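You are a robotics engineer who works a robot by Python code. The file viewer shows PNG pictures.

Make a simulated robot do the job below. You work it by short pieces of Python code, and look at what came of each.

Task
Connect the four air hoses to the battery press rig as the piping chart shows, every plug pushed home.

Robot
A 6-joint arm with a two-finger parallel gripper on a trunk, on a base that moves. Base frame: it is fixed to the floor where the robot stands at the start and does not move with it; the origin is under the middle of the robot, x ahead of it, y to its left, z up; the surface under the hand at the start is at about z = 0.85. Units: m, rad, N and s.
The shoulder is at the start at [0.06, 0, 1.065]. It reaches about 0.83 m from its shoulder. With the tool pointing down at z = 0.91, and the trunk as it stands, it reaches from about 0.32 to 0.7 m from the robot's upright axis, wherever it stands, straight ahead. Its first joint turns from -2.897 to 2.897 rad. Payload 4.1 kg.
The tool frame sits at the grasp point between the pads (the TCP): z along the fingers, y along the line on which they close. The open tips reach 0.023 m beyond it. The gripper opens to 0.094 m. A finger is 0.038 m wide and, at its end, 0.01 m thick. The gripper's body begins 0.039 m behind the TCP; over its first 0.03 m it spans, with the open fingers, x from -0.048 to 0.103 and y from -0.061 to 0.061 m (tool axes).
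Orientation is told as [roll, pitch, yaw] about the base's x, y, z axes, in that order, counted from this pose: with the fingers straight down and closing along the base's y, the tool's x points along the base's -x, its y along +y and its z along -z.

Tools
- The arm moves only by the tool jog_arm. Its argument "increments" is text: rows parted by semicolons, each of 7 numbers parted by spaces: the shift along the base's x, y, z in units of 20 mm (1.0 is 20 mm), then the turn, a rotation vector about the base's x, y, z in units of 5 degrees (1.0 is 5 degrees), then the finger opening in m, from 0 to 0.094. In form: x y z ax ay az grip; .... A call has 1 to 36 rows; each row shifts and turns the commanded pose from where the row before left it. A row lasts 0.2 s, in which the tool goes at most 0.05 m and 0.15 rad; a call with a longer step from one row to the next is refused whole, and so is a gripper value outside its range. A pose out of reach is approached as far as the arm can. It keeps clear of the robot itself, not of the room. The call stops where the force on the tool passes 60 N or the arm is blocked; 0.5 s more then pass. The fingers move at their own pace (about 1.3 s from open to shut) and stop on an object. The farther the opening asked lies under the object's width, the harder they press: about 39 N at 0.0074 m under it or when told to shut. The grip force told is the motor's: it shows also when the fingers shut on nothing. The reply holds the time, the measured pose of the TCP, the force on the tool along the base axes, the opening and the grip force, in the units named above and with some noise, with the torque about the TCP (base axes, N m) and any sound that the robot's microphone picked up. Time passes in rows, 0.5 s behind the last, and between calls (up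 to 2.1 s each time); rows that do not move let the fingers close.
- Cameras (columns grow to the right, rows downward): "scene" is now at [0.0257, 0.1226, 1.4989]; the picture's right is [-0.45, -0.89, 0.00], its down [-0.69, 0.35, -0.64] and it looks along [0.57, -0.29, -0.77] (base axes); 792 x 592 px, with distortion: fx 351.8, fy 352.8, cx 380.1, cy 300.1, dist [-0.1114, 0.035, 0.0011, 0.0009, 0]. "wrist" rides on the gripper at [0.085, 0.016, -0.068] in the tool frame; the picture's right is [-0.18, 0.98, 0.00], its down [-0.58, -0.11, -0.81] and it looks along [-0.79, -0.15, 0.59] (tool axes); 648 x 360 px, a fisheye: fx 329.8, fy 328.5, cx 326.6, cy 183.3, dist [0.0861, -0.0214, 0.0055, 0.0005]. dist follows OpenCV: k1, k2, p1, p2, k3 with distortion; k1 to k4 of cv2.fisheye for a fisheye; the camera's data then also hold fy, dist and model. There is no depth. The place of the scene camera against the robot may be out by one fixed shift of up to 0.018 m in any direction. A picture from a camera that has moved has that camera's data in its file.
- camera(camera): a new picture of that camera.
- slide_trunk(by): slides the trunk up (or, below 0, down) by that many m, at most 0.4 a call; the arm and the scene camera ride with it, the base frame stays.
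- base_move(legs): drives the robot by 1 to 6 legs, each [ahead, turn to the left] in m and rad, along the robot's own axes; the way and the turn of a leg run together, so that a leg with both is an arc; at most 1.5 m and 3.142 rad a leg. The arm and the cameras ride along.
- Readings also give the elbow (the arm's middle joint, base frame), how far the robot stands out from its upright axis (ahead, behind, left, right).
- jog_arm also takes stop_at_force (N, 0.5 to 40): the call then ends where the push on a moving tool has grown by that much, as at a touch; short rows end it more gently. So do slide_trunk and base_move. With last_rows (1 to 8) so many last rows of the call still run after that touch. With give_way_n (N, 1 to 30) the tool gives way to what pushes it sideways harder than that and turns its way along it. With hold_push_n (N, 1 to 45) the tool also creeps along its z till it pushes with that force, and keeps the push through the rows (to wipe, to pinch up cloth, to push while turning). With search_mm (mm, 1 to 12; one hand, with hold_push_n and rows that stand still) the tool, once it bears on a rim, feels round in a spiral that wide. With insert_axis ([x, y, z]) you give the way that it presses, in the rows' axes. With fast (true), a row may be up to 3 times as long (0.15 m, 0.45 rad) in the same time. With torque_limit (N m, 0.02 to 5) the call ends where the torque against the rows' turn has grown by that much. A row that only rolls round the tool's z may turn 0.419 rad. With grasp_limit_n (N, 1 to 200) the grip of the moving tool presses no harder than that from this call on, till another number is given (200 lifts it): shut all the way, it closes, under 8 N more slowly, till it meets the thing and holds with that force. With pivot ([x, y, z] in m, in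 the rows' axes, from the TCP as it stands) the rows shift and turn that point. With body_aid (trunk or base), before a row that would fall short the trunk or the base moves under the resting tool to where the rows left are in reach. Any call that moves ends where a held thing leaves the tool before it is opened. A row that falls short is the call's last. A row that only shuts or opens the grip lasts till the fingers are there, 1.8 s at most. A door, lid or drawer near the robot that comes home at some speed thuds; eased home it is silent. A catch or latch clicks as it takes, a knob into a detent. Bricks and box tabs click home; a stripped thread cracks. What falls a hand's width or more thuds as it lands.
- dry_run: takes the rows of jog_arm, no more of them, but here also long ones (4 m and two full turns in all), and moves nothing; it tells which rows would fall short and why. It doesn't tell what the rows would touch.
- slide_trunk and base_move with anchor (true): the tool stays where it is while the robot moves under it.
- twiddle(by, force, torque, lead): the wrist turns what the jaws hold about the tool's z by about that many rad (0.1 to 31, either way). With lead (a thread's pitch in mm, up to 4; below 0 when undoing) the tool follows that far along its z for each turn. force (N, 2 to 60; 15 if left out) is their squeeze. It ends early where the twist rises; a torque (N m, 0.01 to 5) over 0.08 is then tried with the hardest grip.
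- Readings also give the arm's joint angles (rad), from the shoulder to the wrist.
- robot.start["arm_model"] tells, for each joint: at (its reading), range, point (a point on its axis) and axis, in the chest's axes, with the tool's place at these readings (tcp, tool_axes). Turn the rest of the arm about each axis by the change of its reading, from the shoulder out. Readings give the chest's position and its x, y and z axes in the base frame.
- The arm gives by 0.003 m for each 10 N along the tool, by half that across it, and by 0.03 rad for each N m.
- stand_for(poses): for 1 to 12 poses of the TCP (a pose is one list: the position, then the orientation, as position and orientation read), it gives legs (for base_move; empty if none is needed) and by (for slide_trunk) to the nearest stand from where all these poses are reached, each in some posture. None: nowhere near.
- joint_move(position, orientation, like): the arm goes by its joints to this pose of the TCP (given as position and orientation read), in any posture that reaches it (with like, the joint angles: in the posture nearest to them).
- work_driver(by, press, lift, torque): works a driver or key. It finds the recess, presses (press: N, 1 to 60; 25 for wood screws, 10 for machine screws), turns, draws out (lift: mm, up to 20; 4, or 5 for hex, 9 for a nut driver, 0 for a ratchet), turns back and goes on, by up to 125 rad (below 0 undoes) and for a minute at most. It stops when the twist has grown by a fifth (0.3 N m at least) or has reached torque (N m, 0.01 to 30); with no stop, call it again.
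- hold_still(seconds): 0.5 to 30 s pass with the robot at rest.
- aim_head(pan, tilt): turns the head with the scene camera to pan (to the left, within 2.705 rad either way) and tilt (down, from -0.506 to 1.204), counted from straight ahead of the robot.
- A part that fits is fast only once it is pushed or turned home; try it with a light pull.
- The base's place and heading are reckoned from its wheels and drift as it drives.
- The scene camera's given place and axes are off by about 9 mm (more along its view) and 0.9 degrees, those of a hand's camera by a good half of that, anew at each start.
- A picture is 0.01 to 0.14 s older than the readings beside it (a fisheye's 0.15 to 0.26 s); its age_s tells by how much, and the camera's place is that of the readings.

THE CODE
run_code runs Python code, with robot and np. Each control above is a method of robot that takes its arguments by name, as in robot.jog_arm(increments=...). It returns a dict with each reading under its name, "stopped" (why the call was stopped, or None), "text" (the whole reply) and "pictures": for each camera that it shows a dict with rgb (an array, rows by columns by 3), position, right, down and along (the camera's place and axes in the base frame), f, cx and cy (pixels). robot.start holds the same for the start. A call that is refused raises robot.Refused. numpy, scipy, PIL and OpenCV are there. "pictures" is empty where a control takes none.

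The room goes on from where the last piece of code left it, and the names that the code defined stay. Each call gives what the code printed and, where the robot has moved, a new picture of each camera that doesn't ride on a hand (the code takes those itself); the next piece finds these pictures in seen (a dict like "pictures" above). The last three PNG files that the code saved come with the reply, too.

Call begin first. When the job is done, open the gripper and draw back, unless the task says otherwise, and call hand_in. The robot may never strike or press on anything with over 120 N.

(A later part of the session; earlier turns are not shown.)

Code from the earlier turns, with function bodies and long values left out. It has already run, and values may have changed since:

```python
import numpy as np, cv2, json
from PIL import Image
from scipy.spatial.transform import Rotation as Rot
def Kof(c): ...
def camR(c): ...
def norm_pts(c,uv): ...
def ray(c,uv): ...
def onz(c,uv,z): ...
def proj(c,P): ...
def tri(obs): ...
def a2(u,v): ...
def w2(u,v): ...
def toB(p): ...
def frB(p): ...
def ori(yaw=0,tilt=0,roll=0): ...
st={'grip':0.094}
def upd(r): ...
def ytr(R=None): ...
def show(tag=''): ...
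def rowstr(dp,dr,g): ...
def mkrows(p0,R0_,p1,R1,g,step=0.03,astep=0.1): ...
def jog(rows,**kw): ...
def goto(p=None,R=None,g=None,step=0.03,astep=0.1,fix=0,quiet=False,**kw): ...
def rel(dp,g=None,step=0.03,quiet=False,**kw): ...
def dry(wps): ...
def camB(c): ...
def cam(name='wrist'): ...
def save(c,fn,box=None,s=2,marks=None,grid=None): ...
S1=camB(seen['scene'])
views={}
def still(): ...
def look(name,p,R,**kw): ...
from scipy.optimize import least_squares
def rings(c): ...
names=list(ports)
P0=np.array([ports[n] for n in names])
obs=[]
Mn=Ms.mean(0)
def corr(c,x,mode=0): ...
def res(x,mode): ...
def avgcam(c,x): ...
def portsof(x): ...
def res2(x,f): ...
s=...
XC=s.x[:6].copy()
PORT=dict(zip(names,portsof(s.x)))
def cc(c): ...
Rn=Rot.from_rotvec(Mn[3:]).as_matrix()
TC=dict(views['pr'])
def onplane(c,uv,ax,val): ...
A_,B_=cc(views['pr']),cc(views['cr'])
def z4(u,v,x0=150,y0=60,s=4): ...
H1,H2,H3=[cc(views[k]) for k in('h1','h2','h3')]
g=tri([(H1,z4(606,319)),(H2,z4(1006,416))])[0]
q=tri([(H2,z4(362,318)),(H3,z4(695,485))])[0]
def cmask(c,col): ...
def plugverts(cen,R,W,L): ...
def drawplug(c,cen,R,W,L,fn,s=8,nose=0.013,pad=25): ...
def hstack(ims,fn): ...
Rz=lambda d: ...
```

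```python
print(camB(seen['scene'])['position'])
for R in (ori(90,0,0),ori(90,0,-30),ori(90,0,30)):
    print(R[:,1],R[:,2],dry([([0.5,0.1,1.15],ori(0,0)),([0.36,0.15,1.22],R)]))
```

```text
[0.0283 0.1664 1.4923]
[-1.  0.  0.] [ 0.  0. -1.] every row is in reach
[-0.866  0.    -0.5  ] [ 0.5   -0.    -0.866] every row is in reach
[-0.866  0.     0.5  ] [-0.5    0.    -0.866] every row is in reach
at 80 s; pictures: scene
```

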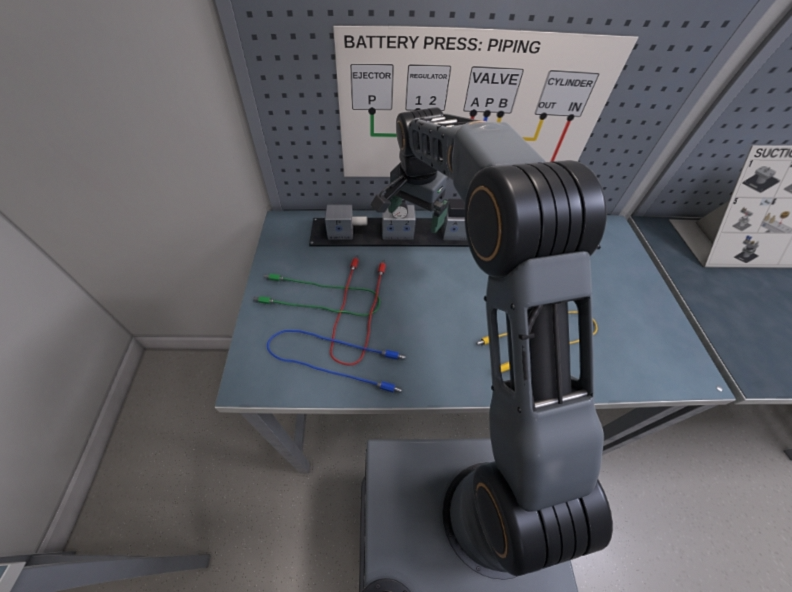

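```python
Rv=ori(-64,0,-35); print(Rv[:,1],dry([([0.5,0.15,1.15],ori(-35,0)),([0.32,0.30,1.25],Rv)]))
goto([0.5,0.15,1.15],ori(-35,0)); goto([0.32,0.30,1.25],Rv,g=0.014)
upd(robot.aim_head(pan=0.4,tilt=0.6)); still()
c=cam('scene'); G1=c
pts=[c['p']+c['R']@np.array(q) for q in [(0,0,0),(0.019,0,0.023),(-0.019,0,0.023),(-0.048,0,-0.039),(-0.048,0,-0.069),(0.048,0,-0.039)]]
uv=proj(c,pts);print(uv)
save(c,'a.png',box=(uv[0,0]-150,uv[0,1]-200,uv[0,0]+150,uv[0,1]+60),s=5,marks=uv,grid=20)
save(cam(),'w.png')
```

```text
[ 0.7362  0.3591 -0.5736] would fall short: row 2 (row 2: joint 5 at its end (1 is at the shoulder); short by 0.069 m and 0.227 rad; no clear posture reaches the last pose from here; it does with the base 0.2 m ahead and 0.0 to the left; it does with the tool turned by [0.175, -0.175, -0.105] rad about the base axes; with body_aid the robot looks for a place from which the rows are in reach)
 p [0.501  0.1519 1.1508] yaw,tilt,roll [-35.1  -0.1  -0.1] F [-0.9 -0.3  0.5] T [-0.02 -0.01  0.  ] gap 0.094 gf 0.0 stop None
   >> joints allow a turn about the tool's z of: [1.92, -3.84]
 p [0.3689 0.2598 1.2208] yaw,tilt,roll [-56.4  -1.7 -25.3] F [-0.1 -0.5  0.1] T [ 0.02  0.02 -0.02] gap 0.0146 gf 0.1 stop None
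   >> out of reach, approached as far as the arm can: row 7 (row 7: joint 5 at its end (1 is at the shoulder); short by 0.013 m and 0.035 rad)
   >> joints allow a turn about the tool's z of: [1.222, -4.538]
[[445.616  358.8113]
 [431.5601 378.0582]
 [459.9326 374.3535]
 [480.9511 324.7772]
 [480.8659 301.2546]
 [407.358  332.2328]]
at 85 s; pictures: scene, a.png, w.png
```

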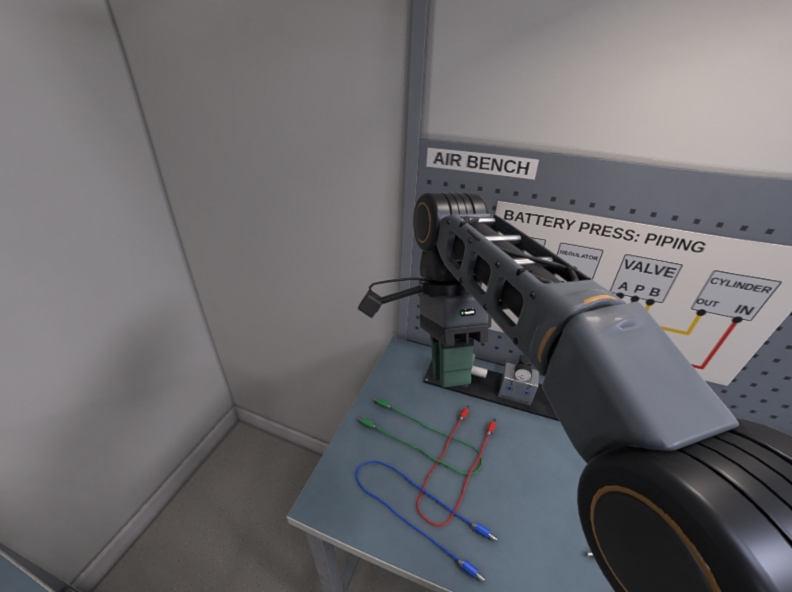

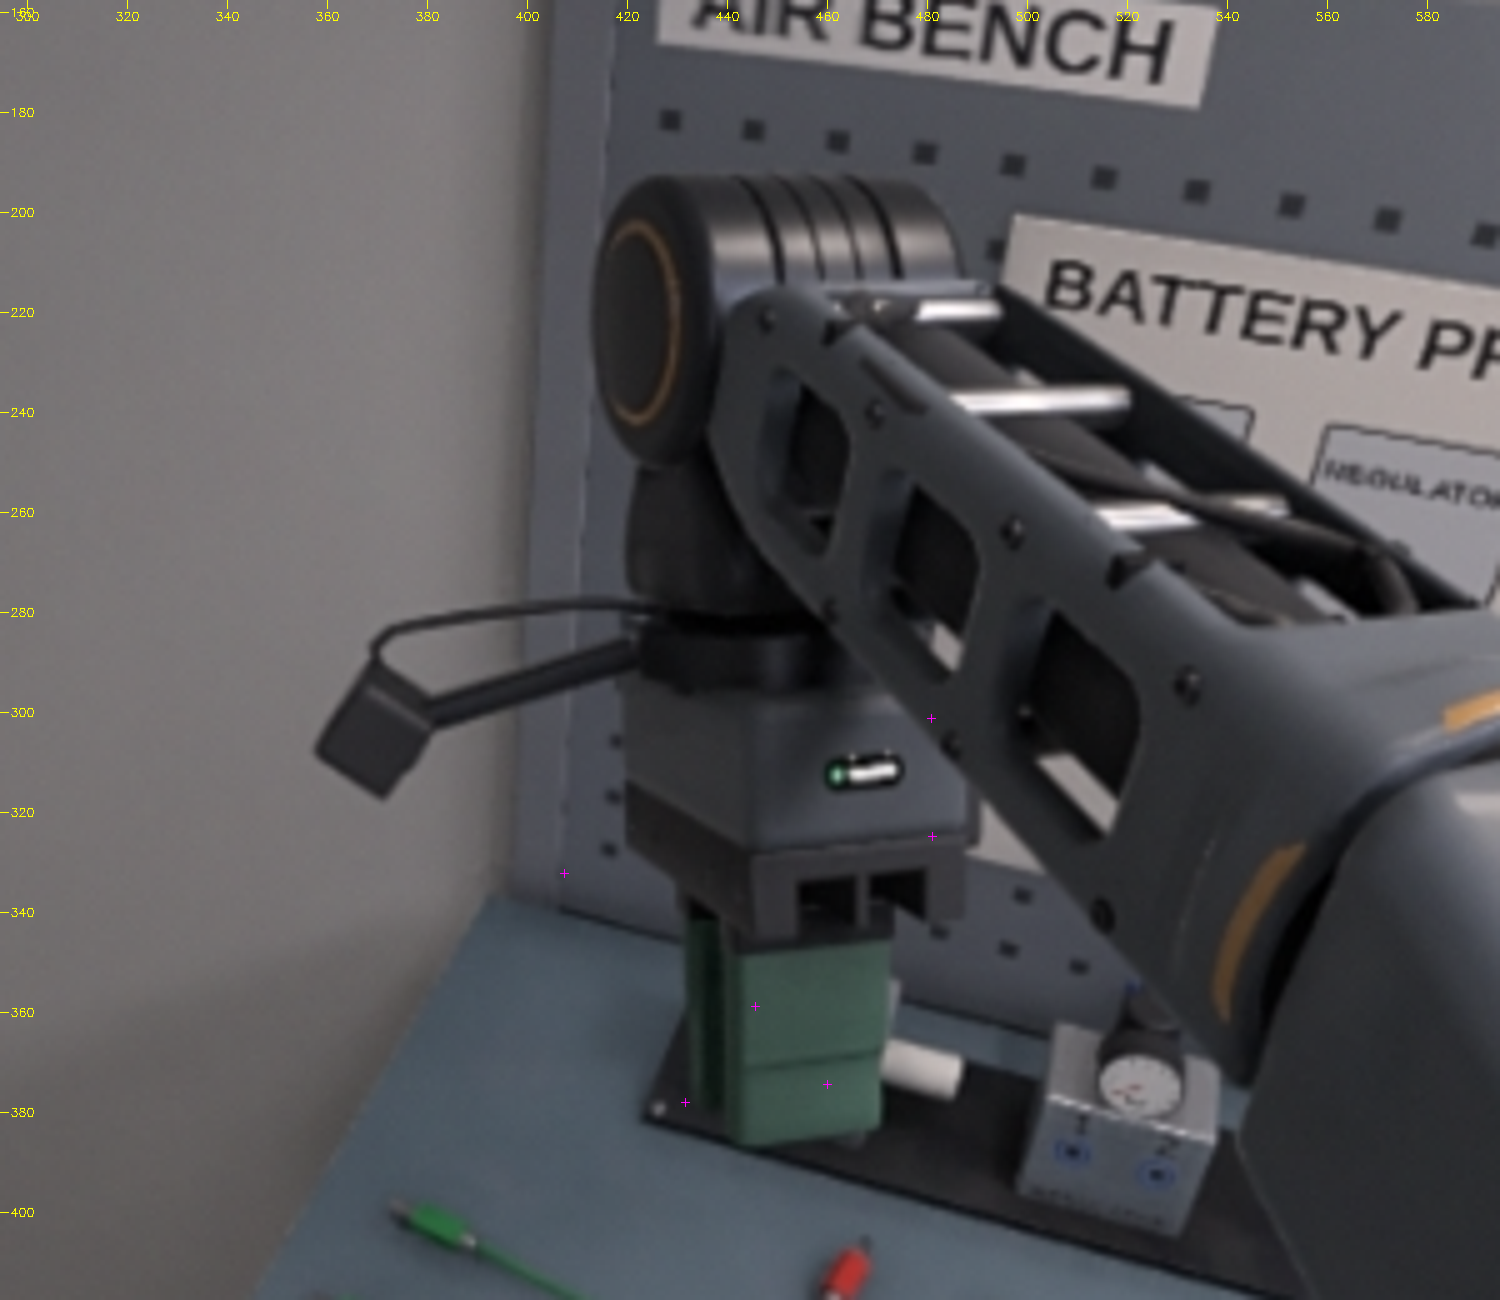

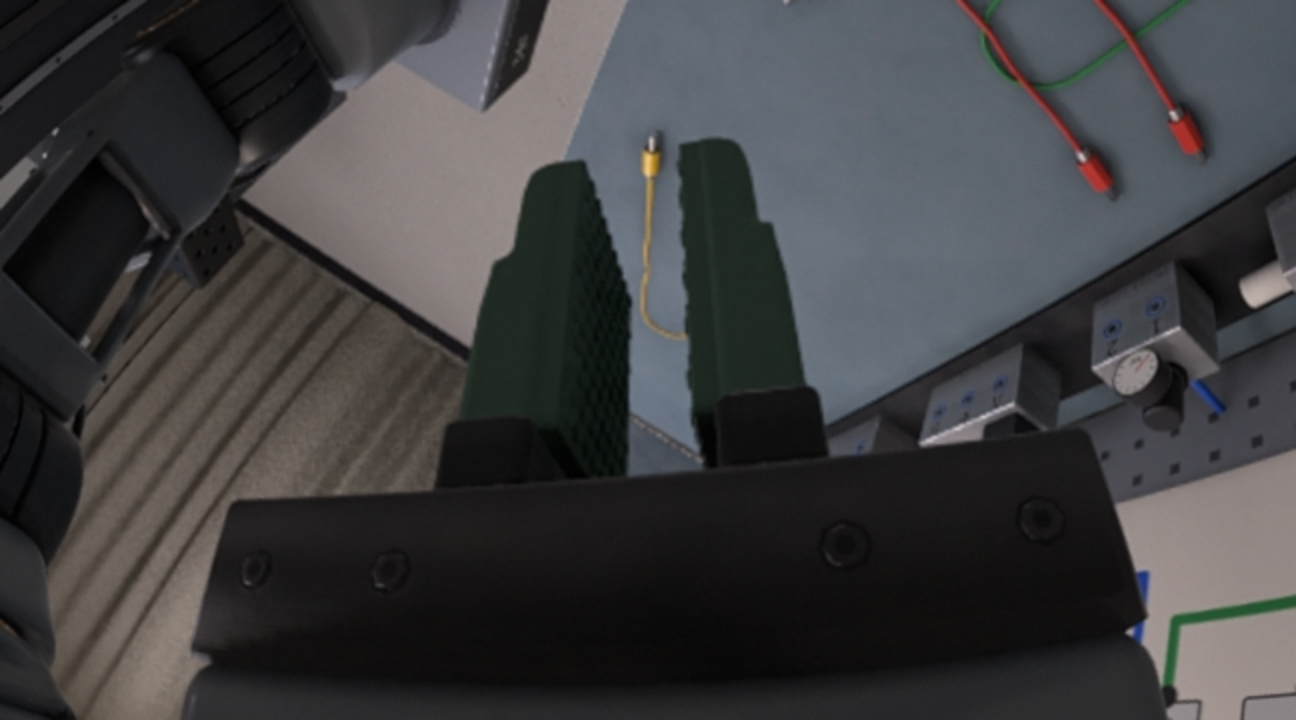

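```python
Ra=st['R'].copy(); pa=st['p'].copy()
outs=[]
for ang in (-80,-162,-200):
    goto(pa,Ra@Rz(ang),astep=0.14); still()
    if ang==-80: continue
    c=cam('scene')
    pts=[c['p']+c['R']@np.array(q) for q in [(0,0,0),(0.019,0,0.023),(-0.019,0,0.023),(-0.048,0,-0.039),(-0.048,0,-0.069),(0.048,0,-0.039)]]
    uv=proj(c,pts);print(c['R'].T@(c['position']-c['p']))
    save(c,'g%d.png'%-ang,box=(uv[0,0]-80,uv[0,1]-120,uv[0,0]+80,uv[0,1]+40),s=7,marks=uv,grid=20); outs.append(c)
```

```text
p [0.3677 0.2583 1.2222] yaw,tilt,roll [ 23.7 -25.   -2.8] F [-0.2 -0.3 -0.1] T [ 0.02 -0.06 -0.03] gap 0.0146 gf 0.2 stop None
   >> joints allow a turn about the tool's z of: [2.618, -3.142]
 p [0.3689 0.2601 1.2194] yaw,tilt,roll [107.5  -6.4  24.9] F [-0.2 -0.5 -0.3] T [-0.01  0.02  0.01] gap 0.0146 gf 0.0 stop None
   >> joints allow a turn about the tool's z of: [4.189, -1.745]
[-0.0154  0.4272 -0.1471]
 p [0.3692 0.258  1.2208] yaw,tilt,roll [142.3  10.5  23.3] F [-0.7  0.4  0.1] T [-0.01 -0.    0.03] gap 0.0146 gf 0.0 stop None
   >> joints allow a turn about the tool's z of: [4.712, -1.047]
[-0.2808  0.3216 -0.1451]
at 93 s; pictures: scene, g162.png, g200.png
```

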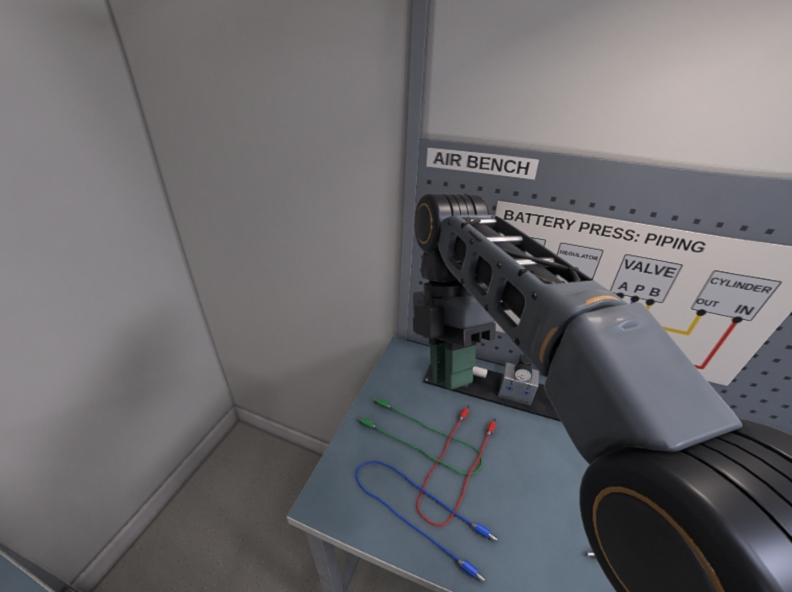

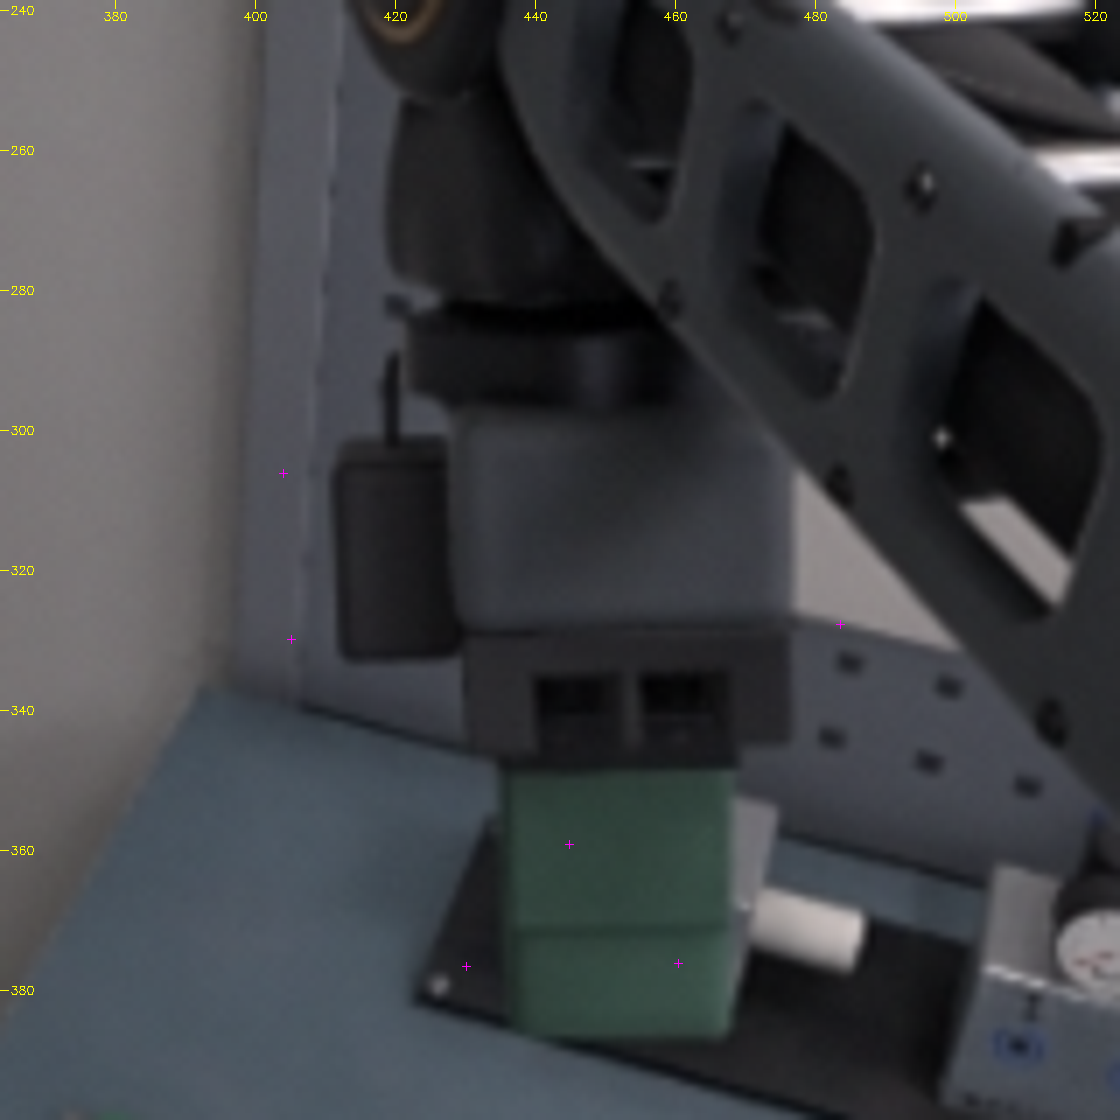

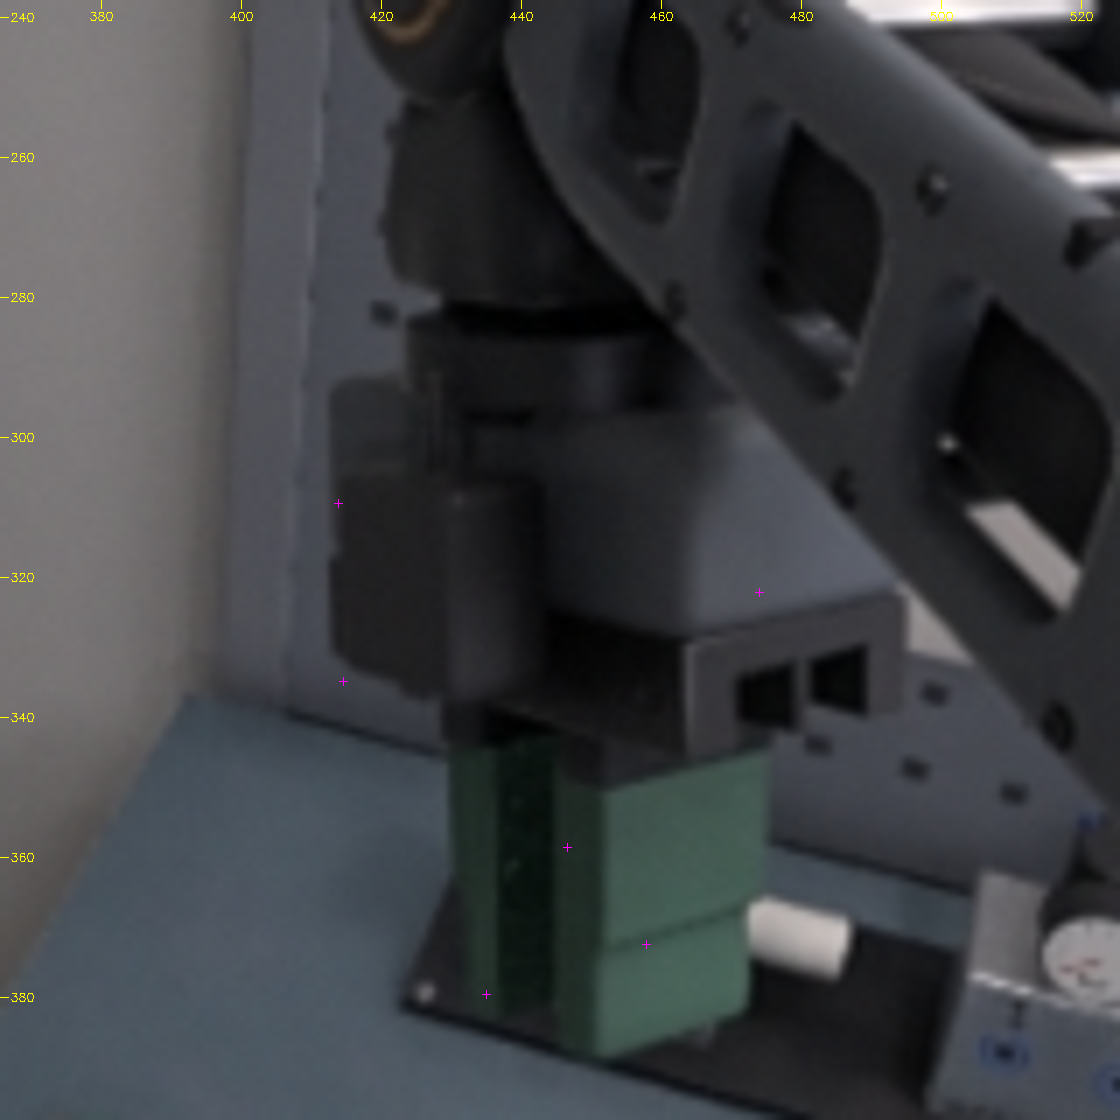

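```python
def hull_sd(uv,px):
    h=cv2.convexHull(uv.astype(np.float32),returnPoints=False).ravel(); q=uv[h]
    e=np.roll(q,-1,0)-q; n=np.c_[e[:,1],-e[:,0]]; n/=np.linalg.norm(n,axis=1)[:,None]+1e-12
    if ((q.mean(0)-q)*n).sum(1).mean()>0: n=-n
    return (px@n.T-(q*n).sum(1)).max(1)
def cyl(cen,R,x0,x1,r0,r1):
    a=np.radians(np.arange(0,360,30))
    return cen+np.array([[x,r*np.cos(t),r*np.sin(t)] for x,r in((x0,r0),(x1,r1)) for t in a])@R.T
PW,PL,PZ=0.014,0.025,0.857
def plugR(yaw,pitch=0,roll=0): return Rot.from_euler('xyz',[roll,-pitch,yaw],degrees=True).as_matrix()
def fitplug(cs,col,x0,free=(0,1,3),iters=3,verbose=True):
    # x: cx,cy,cz (mm), yaw,pitch,roll (deg), W,L (mm)
    x=np.array(x0,float); free=list(free)
    sc=[cmask(c,col) for c in cs]
    for it in range(iters):
        data=[]
        cen=x[:3]/1000;R=plugR(*x[3:6]);W,L=x[6:8]/1000
        for c,s_ in zip(cs,sc):
            uv=proj(c,plugverts(cen,R,W,L)); pad=14 if it==0 else 5
            a=np.maximum(uv.min(0)-pad,0).astype(int);b=np.minimum(uv.max(0)+pad,[647,359]).astype(int)
            X,Y=np.meshgrid(np.arange(a[0],b[0]+1),np.arange(a[1],b[1]+1)); px=np.c_[X.ravel(),Y.ravel()].astype(float); v=s_[Y.ravel(),X.ravel()]
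            sd=hull_sd(uv,px); fg=np.percentile(v[sd<-1],70); bg=np.median(v[sd>2])
            o=np.clip(((v-bg)/(fg-bg)-0.15)/0.6,0,1)
            keep=(hull_sd(proj(c,cyl(cen,R,-L/2-0.009,-L/2,0.0045,0.0055)),px)>1)&(hull_sd(proj(c,cyl(cen,R,-L/2-0.04,-L/2-0.005,0.007,0.004)),px)>1)&(sd<pad)
            if (c['position']-cen)@R[:,0]>L/2-0.01: keep&=hull_sd(proj(c,cyl(cen,R,L/2,L/2+0.015,0.0035,0.0035)),px)>1
            if 'ok' in c: keep&=c['ok'][Y.ravel(),X.ravel()]
            data.append((c,px[keep],o[keep]))
        sig=2.0 if it==0 else 0.6
        def f(z):
            y=x.copy();y[free]=z
            V=plugverts(y[:3]/1000,plugR(*y[3:6]),y[6]/1000,y[7]/1000)
            return np.concatenate([1/(1+np.exp(np.clip(hull_sd(proj(c,V),px)/sig,-30,30)))-o for c,px,o in data])
        s=least_squares(f,x[free],diff_step=None,x_scale=1.0,max_nfev=40); x[free]=s.x
    if verbose: print('fit',x.round(2),'rms %.3f'%np.sqrt((s.fun**2).mean()))
    return x
def showfit(cs,x,fn,s=6,nose=0.015):
    hstack([drawplug(c,x[:3]/1000,plugR(*x[3:6]),x[6]/1000,x[7]/1000,None,s=s,nose=nose) for c in cs],fn)
cs=[cc(views[k]) for k in('pr','cr','e2')]
x1=fitplug(cs,'r',[602,235.5,857.5,-12,0,0,14,25],free=(0,1,2,3,5,6,7)); showfit(cs,x1,'a.png')
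cs=[cc(views[k]) for k in('pr','cr')]
x2=fitplug(cs,'r',[586,167.5,857.5,-8,0,0,14,25],free=(0,1,2,3,5,6,7)); showfit(cs,x2,'b.png')
```

```text
fit [600.92 235.12 859.07 -12.38   0.    -2.04  13.78  25.07] rms 0.074
fit [589.84 166.81 853.73  -9.96   0.     0.08  14.42  26.04] rms 0.061
at 93 s; pictures: a.png, b.png
```

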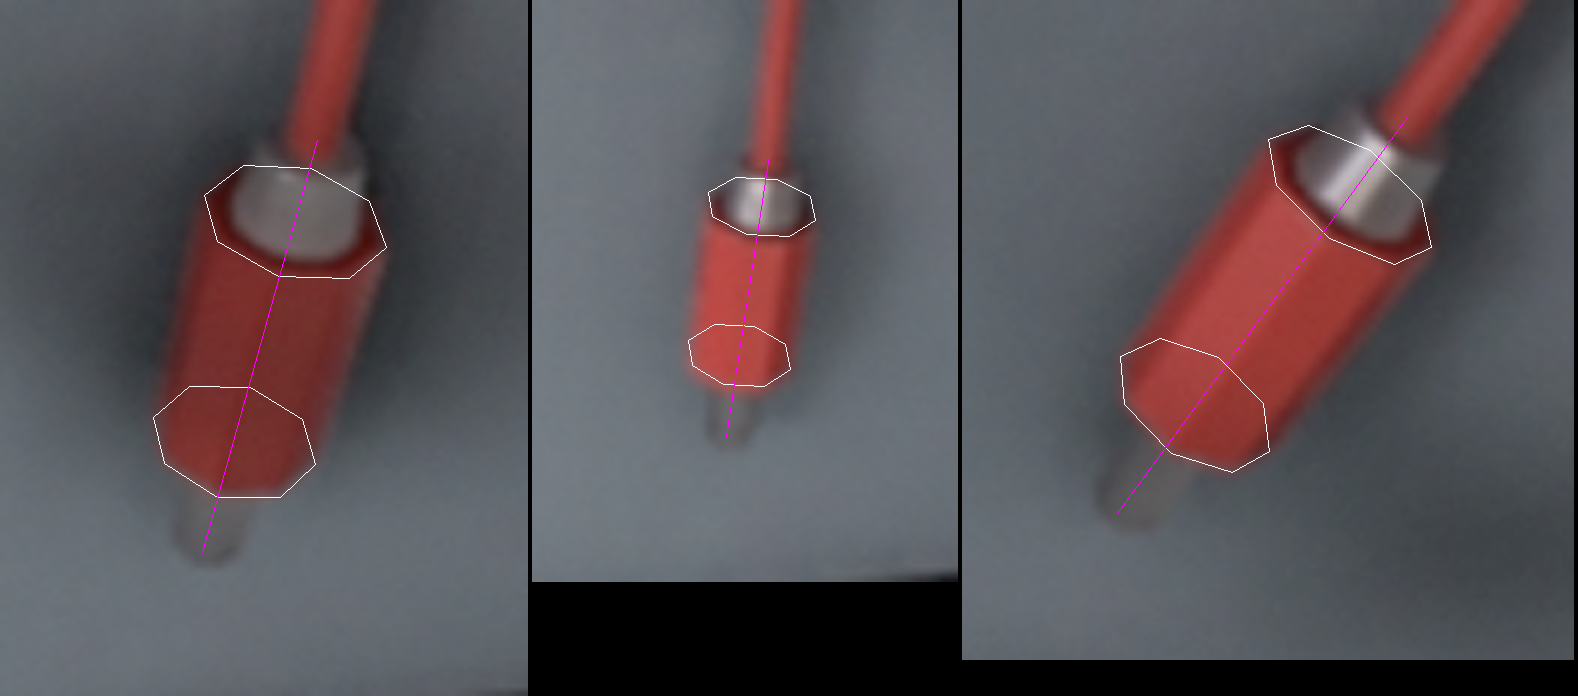

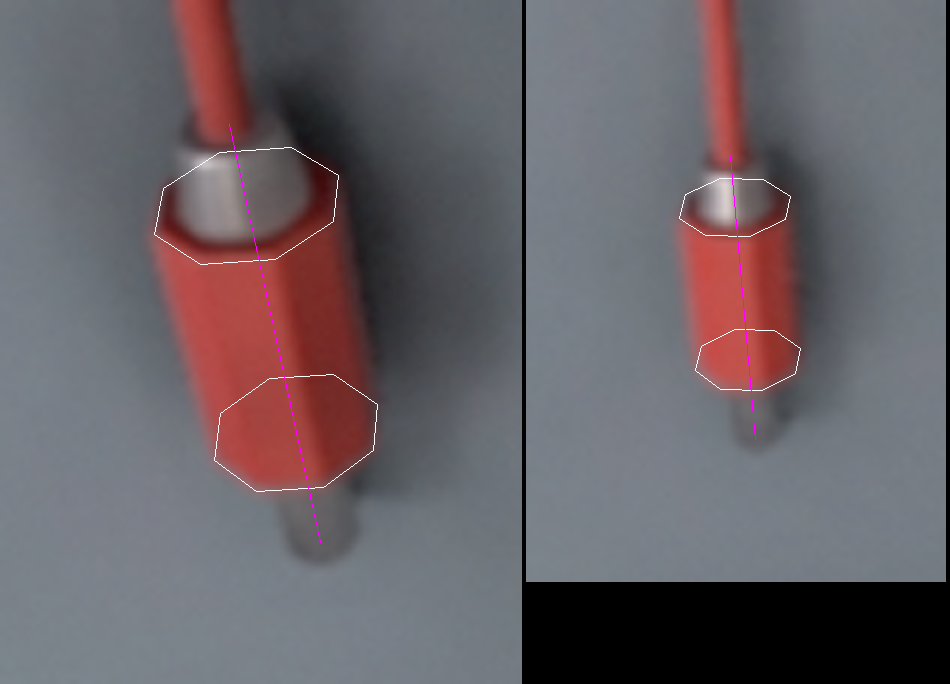

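```python
upd(robot.aim_head(pan=0.0,tilt=0.95))
goto([0.45,0.05,1.10],ori(95,8),g=0.03)
goto([0.47,0.02,0.90],ori(105,8),fix=1)
goto([0.47,0.02,0.885],ori(105,8),fix=1); still(); show()
r=rel([0,0,-0.016],step=0.0007,stop_at_force=3)
still();show()
```

```text
p [0.4492 0.0489 1.1009] yaw,tilt,roll [94.9  8.1 -0.1] F [ 0.4  0.  -0.1] T [-0.    0.01  0.01] gap 0.0303 gf 0.1 stop None
   >> joints allow a turn about the tool's z of: [4.538, -1.222]
 p [0.4708 0.0197 0.899 ] yaw,tilt,roll [105.1   7.9  -0.1] F [-0.3 -0.7 -1.3] T [0.02 0.02 0.  ] gap 0.0303 gf 0.0 stop None
   >> joints allow a turn about the tool's z of: [4.887, -0.873]
 p [0.4698 0.0211 0.8838] yaw,tilt,roll [105.    7.9   0.5] F [ 0.2  0.2 -0.7] T [ 0.02 -0.02  0.02] gap 0.0303 gf 0.1 stop None
   >> joints allow a turn about the tool's z of: [4.887, -0.873]
 p [0.4697 0.0211 0.8839] yaw,tilt,roll [105.    7.9   0.5] F [ 1.   0.4 -0.2] T [-0.02 -0.01  0.  ] gap 0.0303 gf 0.0 stop None
   >> mean force: [0.64, -0.37, 0.13]
 p [0.47   0.02   0.8757] yaw,tilt,roll [105.    7.9   0.5] F [-0.2  0.2 -0.9] T [-0.02 -0.03 -0.01] gap 0.0303 gf 0.0 stop stopped in row 17: the force on the tool changed by as much as was asked; the commanded pose now lies on the row's line, as far along as the tool got
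   >> joints allow a turn about the tool's z of: [4.887, -0.873]
   >> stopped in row 17: the force on the tool changed by as much as was asked; the commanded pose now lies on the row's line, as far along as the tool got
 p [0.47   0.02   0.8758] yaw,tilt,roll [105.    7.9   0.5] F [-0.4  0.4  0.2] T [-0.   -0.02 -0.01] gap 0.0303 gf 0.0 stop None
   >> mean force: [0.05, -0.41, 0.49]
at 105 s; pictures: scene
```

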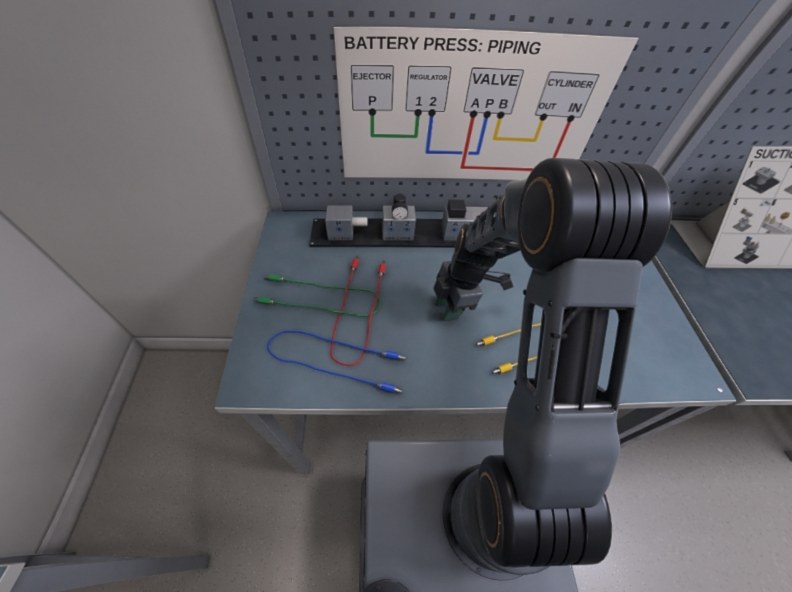

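```python
rel([0,0,0.04],quiet=True)
def guess(c,uvb,uvn):
    a=onz(c,uvb,0.857);b=onz(c,uvn,0.857); return [a[0]*1000,a[1]*1000,857.3,np.degrees(np.arctan2(*(b-a)[[1,0]])),0,0,14,26]
g=guess(S1,(488,340),(476,344));print(g)
c=look('y1a',[0.385,-0.075,0.92],ori(g[3],8),g=0.05)
save(c,'a.png',grid=50)
```

```text
[np.float64(382.38542342116637), np.float64(-56.69417581806033), 857.3, np.float64(109.07668190768806), 0, 0, 14, 26]
y1a p [ 0.3854 -0.0757  0.9213] yaw,tilt,roll [109.1   7.9   0.5] F [-0.2  0.  -0.7] T [ 0.02 -0.02  0.  ] gap 0.0503 gf 0.0 stop None
   >> mean force: [-0.3, 0.04, 0.02]
at 109 s; pictures: scene, a.png
```

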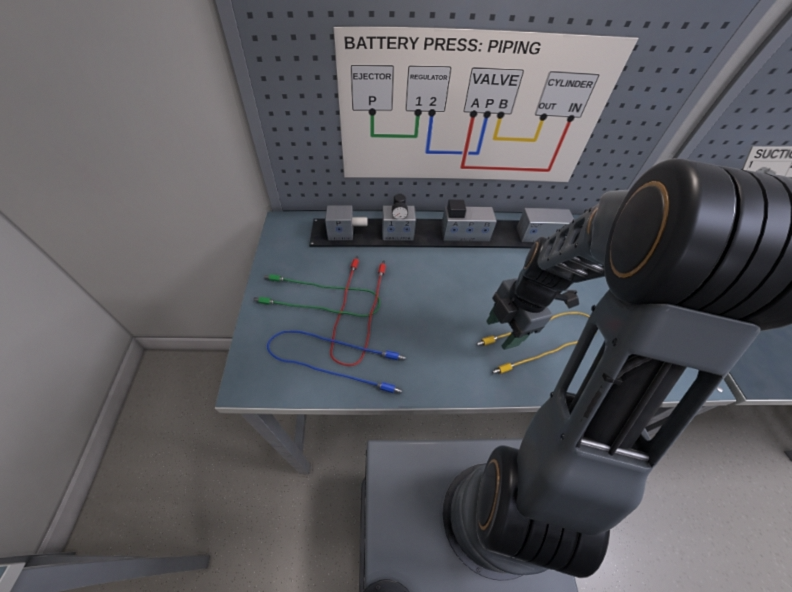

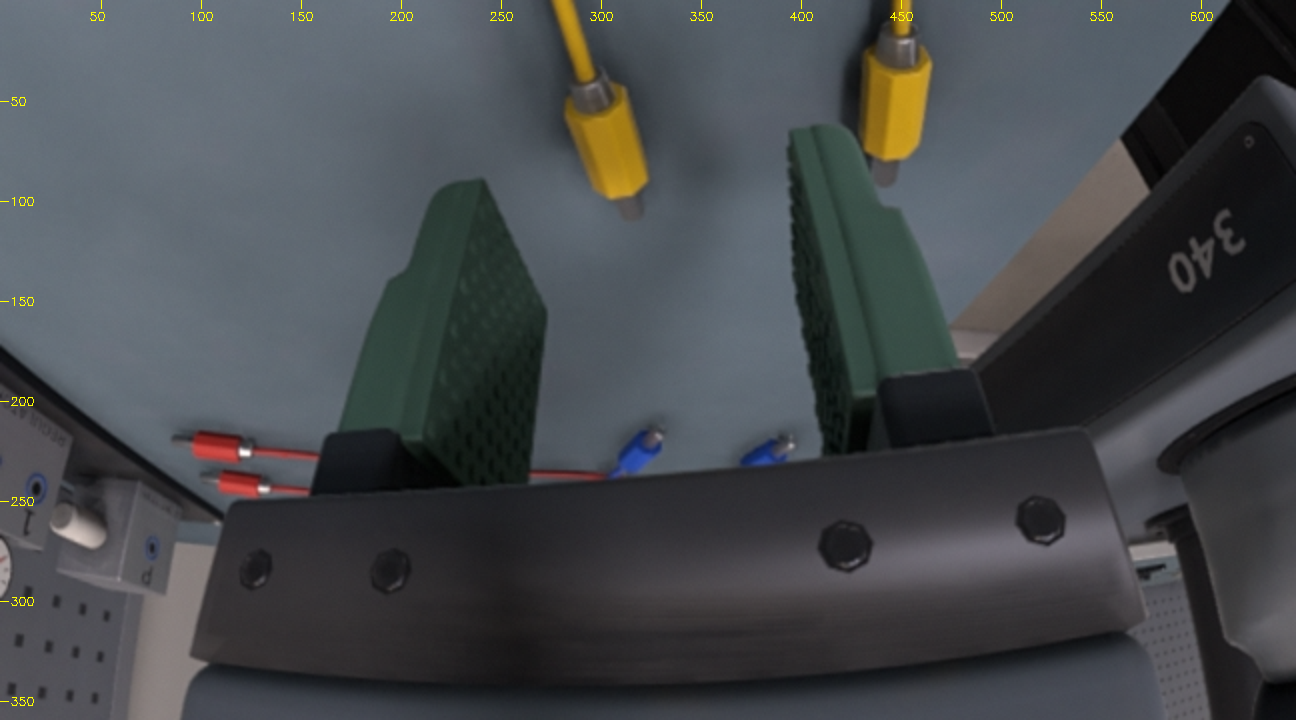

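```python
FWD=0.014
def grasp_pose(x,z,tilt=8,fwd=None):
    fwd=FWD if fwd is None else fwd
    a=np.radians(x[3]); return np.array([x[0]/1000-fwd*np.cos(a),x[1]/1000-fwd*np.sin(a),z]),ori(x[3],tilt)
C=cc(c); xa=fitplug([C],'y',guess(C,(303,70),(315,104)),free=(0,1,3,5))
c2=look('y1b',*grasp_pose(xa,0.886),g=0.04); C2=cc(c2)
xb=fitplug([C2],'y',xa,free=(0,1,3,5))
xc=fitplug([C,C2],'y',xa,free=(0,1,2,3,5))
showfit([C,C2],xb,'a.png'); save(c2,'b.png',grid=50)
```

```text
fit [390.79 -56.58 857.3  110.27   0.    -0.49  14.    26.  ] rms 0.036
y1b p [ 0.3962 -0.0709  0.8875] yaw,tilt,roll [110.4   8.3  -0.2] F [-0.5  0.  -0.8] T [-0.01 -0.01 -0.01] gap 0.0403 gf 0.0 stop None
   >> mean force: [-0.23, 0.11, -0.51]
fit [389.87 -55.16 857.3  109.56   0.     8.97  14.    26.  ] rms 0.078
fit [390.75 -58.44 859.56 109.64   0.     2.82  14.    26.  ] rms 0.090
at 111 s; pictures: scene, a.png, b.png
```

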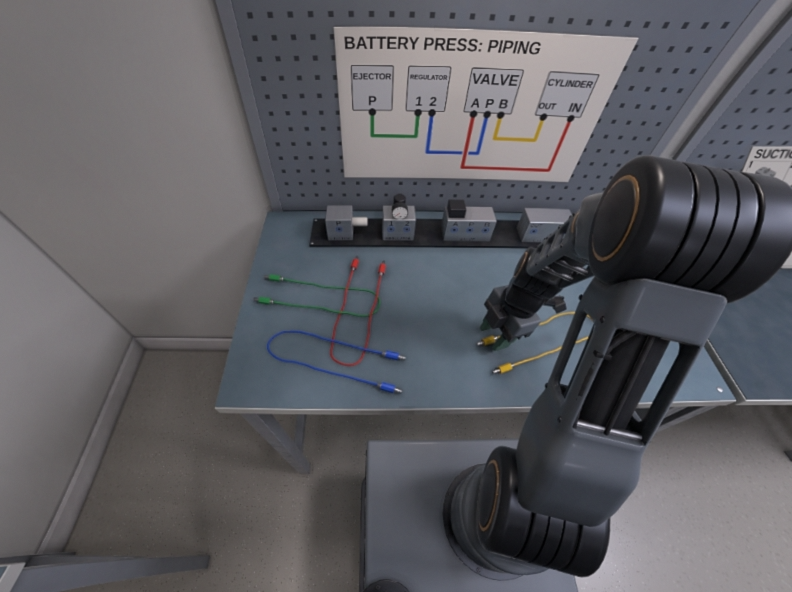

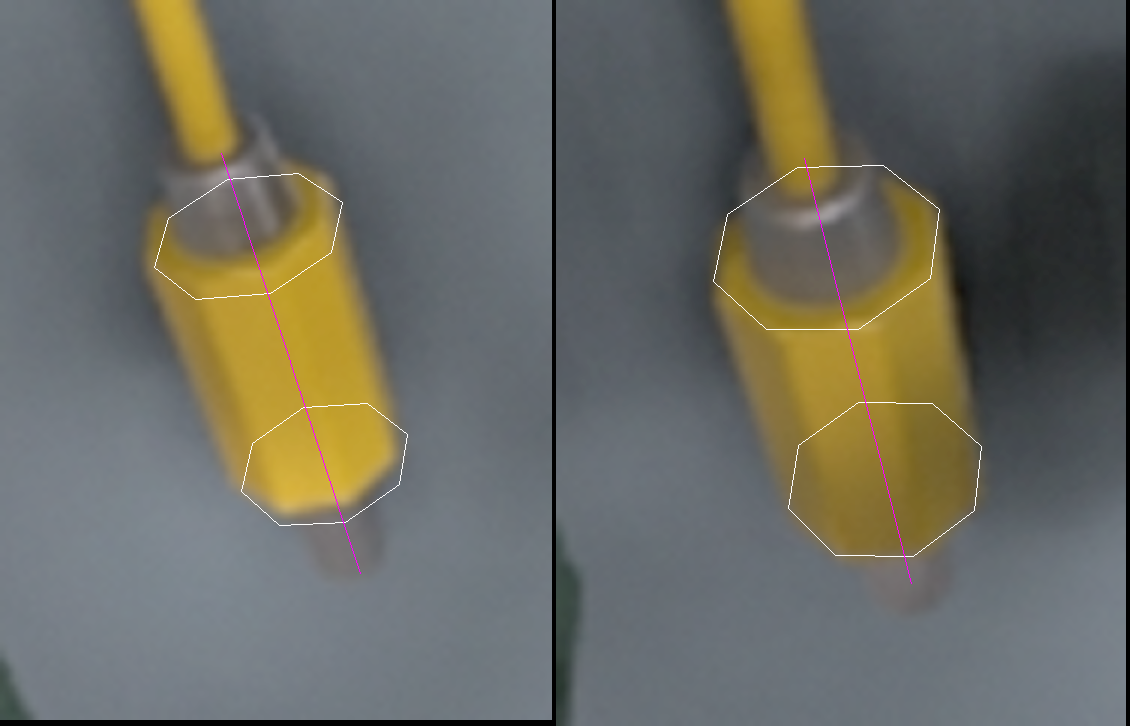

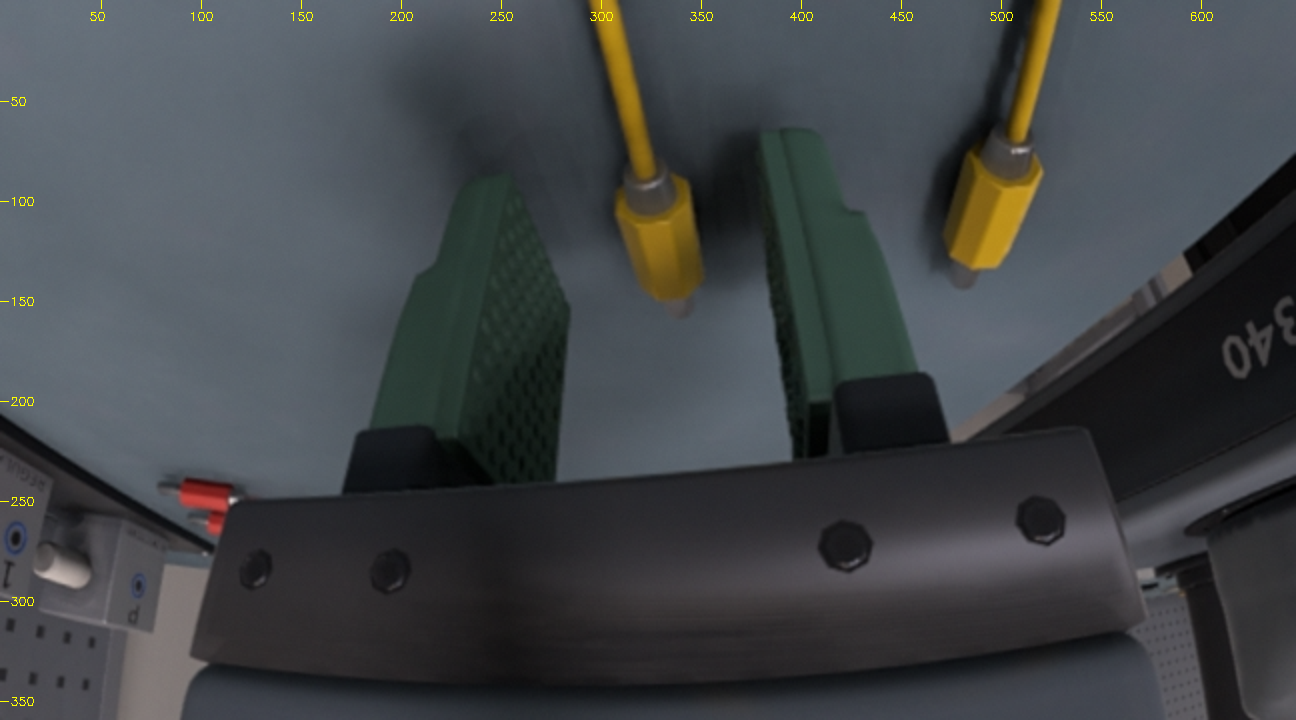

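```python
x=(xa+2*xb)/3
pg,Rg=grasp_pose(x,0.8805)
goto(pg,Rg,g=0.028,fix=1)
r=rel([0,0,-0.008],step=0.0007,stop_at_force=3,quiet=True)
rel([0,0,0.0005],quiet=True); still(); show()
cpre=cam()
rel([0,0,0],g=0.0); still(); show()
cpost=cam()
hstack([cv2.resize(k['rgb'][40:220,230:450],None,fx=3,fy=3,interpolation=cv2.INTER_CUBIC) for k in(cpre,cpost)],'a.png')
```

```text
p [ 0.3953 -0.0689  0.8812] yaw,tilt,roll [109.5   8.1   0.2] F [-0.6 -0.1 -1.5] T [ 0.01 -0.01 -0.01] gap 0.0283 gf 0.2 stop None
   >> joints allow a turn about the tool's z of: [5.236, -0.524]
 p [ 0.3949 -0.069   0.8756] yaw,tilt,roll [109.7   8.1   0.1] F [0.  0.4 0.1] T [ 0.01 -0.03  0.02] gap 0.0283 gf 0.0 stop stopped in row 11: the force on the tool changed by as much as was asked; the commanded pose now lies on the row's line, as far along as the tool got
   >> joints allow a turn about the tool's z of: [5.236, -0.524]
   >> stopped in row 11: the force on the tool changed by as much as was asked; the commanded pose now lies on the row's line, as far along as the tool got
 p [ 0.3942 -0.0687  0.8752] yaw,tilt,roll [109.7   8.    0.3] F [-0.2  0.2  0.8] T [-0.01 -0.01 -0.01] gap 0.0283 gf 0.1 stop None
   >> mean force: [0.15, -0.38, 0.18]
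 p [ 0.3942 -0.0687  0.8752] yaw,tilt,roll [109.7   8.    0.3] F [-0.5  0.  -0.1] T [-0.01  0.02  0.  ] gap 0.0131 gf 38.6 stop None
   >> mean force: [0.16, -0.31, 0.27]
   >> joints allow a turn about the tool's z of: [5.236, -0.524]
 p [ 0.3942 -0.0687  0.8752] yaw,tilt,roll [109.7   8.    0.3] F [-0.1  0.3 -0.3] T [-0.03 -0.    0.01] gap 0.0131 gf 39.9 stop None
   >> mean force: [-0.28, -0.09, 0.18]
at 117 s; pictures: scene, a.png
```

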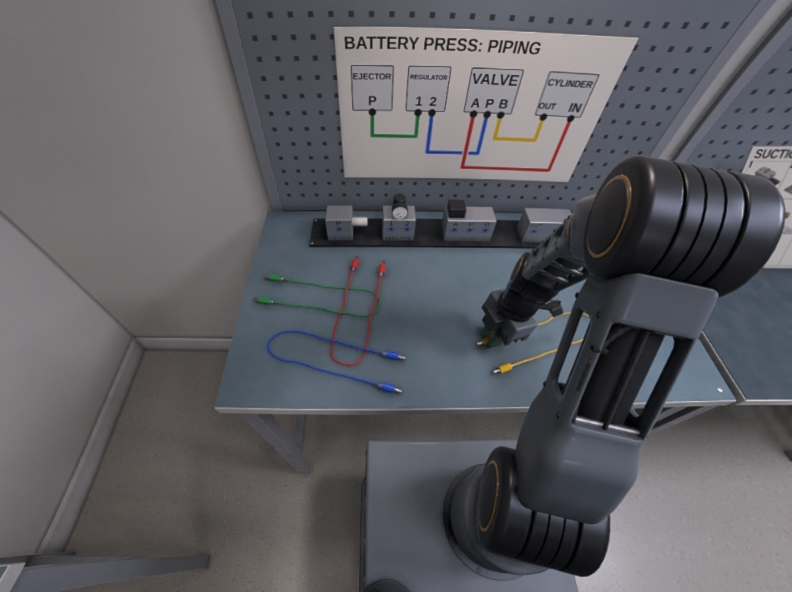

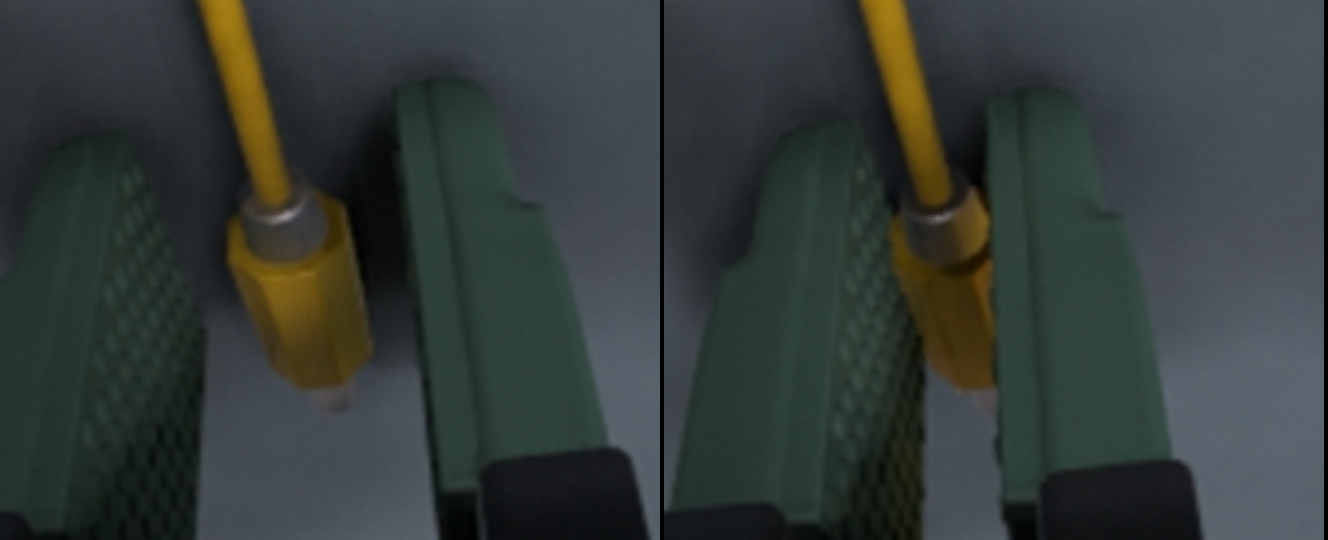

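```python
def toolcam(c,R=None):
    # camera placed in a level frame that rides with the tool (origin TCP, x along the plug)
    R=ori(0,8) if R is None else R
    t=dict(c); t['position']=R@TC['position']
    for k in('right','down','along'): t[k]=R@TC[k]
    return t
xh=fitplug([toolcam(cpre)],'y',[14,0,-18.4,0,0,0,14,26],free=(0,1,3,5))
xh2=fitplug([toolcam(cpre)],'y',[14,0,-18.4,0,0,0,14,26],free=(0,1,2,3,5))
rel([0,0,0.05],step=0.012)
print(dry([([0.52,-0.17,0.935],ori(55,8)),([0.60,-0.222,0.918],ori(0.5,8)),([0.67,-0.222,0.918],ori(0.5,8))]))
goto([0.52,-0.17,0.935],ori(55,8),step=0.015,astep=0.08)
goto([0.60,-0.222,0.918],ori(0.5,8),step=0.015,astep=0.08,fix=1); still(); show()
c=cam(); save(c,'a.png',grid=50,marks=proj(cc(c),[PORT['OUT'],PORT['IN']]))
```

```text
fit [ 12.52   0.37 -18.4    0.59   0.     6.05  14.    26.  ] rms 0.111
fit [ 11.06   0.58 -17.4    0.36   0.     6.44  14.    26.  ] rms 0.103
 p [ 0.3952 -0.0681  0.9251] yaw,tilt,roll [109.7   8.    0.3] F [-0.1  0.5 -0.2] T [-0.01  0.02 -0.03] gap 0.0131 gf 38.8 stop None
   >> joints allow a turn about the tool's z of: [5.236, -0.698]
every row is in reach
 p [ 0.5211 -0.1713  0.9355] yaw,tilt,roll [55.   8.6 -0.3] F [-0.6  0.1 -0.2] T [-0.01 -0.01  0.  ] gap 0.0131 gf 38.9 stop None
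   >> joints allow a turn about the tool's z of: [4.363, -1.396]
 p [ 0.6005 -0.2204  0.918 ] yaw,tilt,roll [ 0.5  8.1 -0.2] F [-0.4  0.2  0.4] T [-0.02  0.    0.01] gap 0.0131 gf 38.9 stop None
   >> joints allow a turn about the tool's z of: [3.316, -2.443]
 p [ 0.6003 -0.2206  0.9181] yaw,tilt,roll [ 0.5  8.1 -0.2] F [-0.4  1.3  0.2] T [-0.03 -0.01  0.  ] gap 0.0131 gf 39.1 stop None
   >> mean force: [0.24, 0.3, 0.22]
at 125 s; pictures: scene, a.png
```

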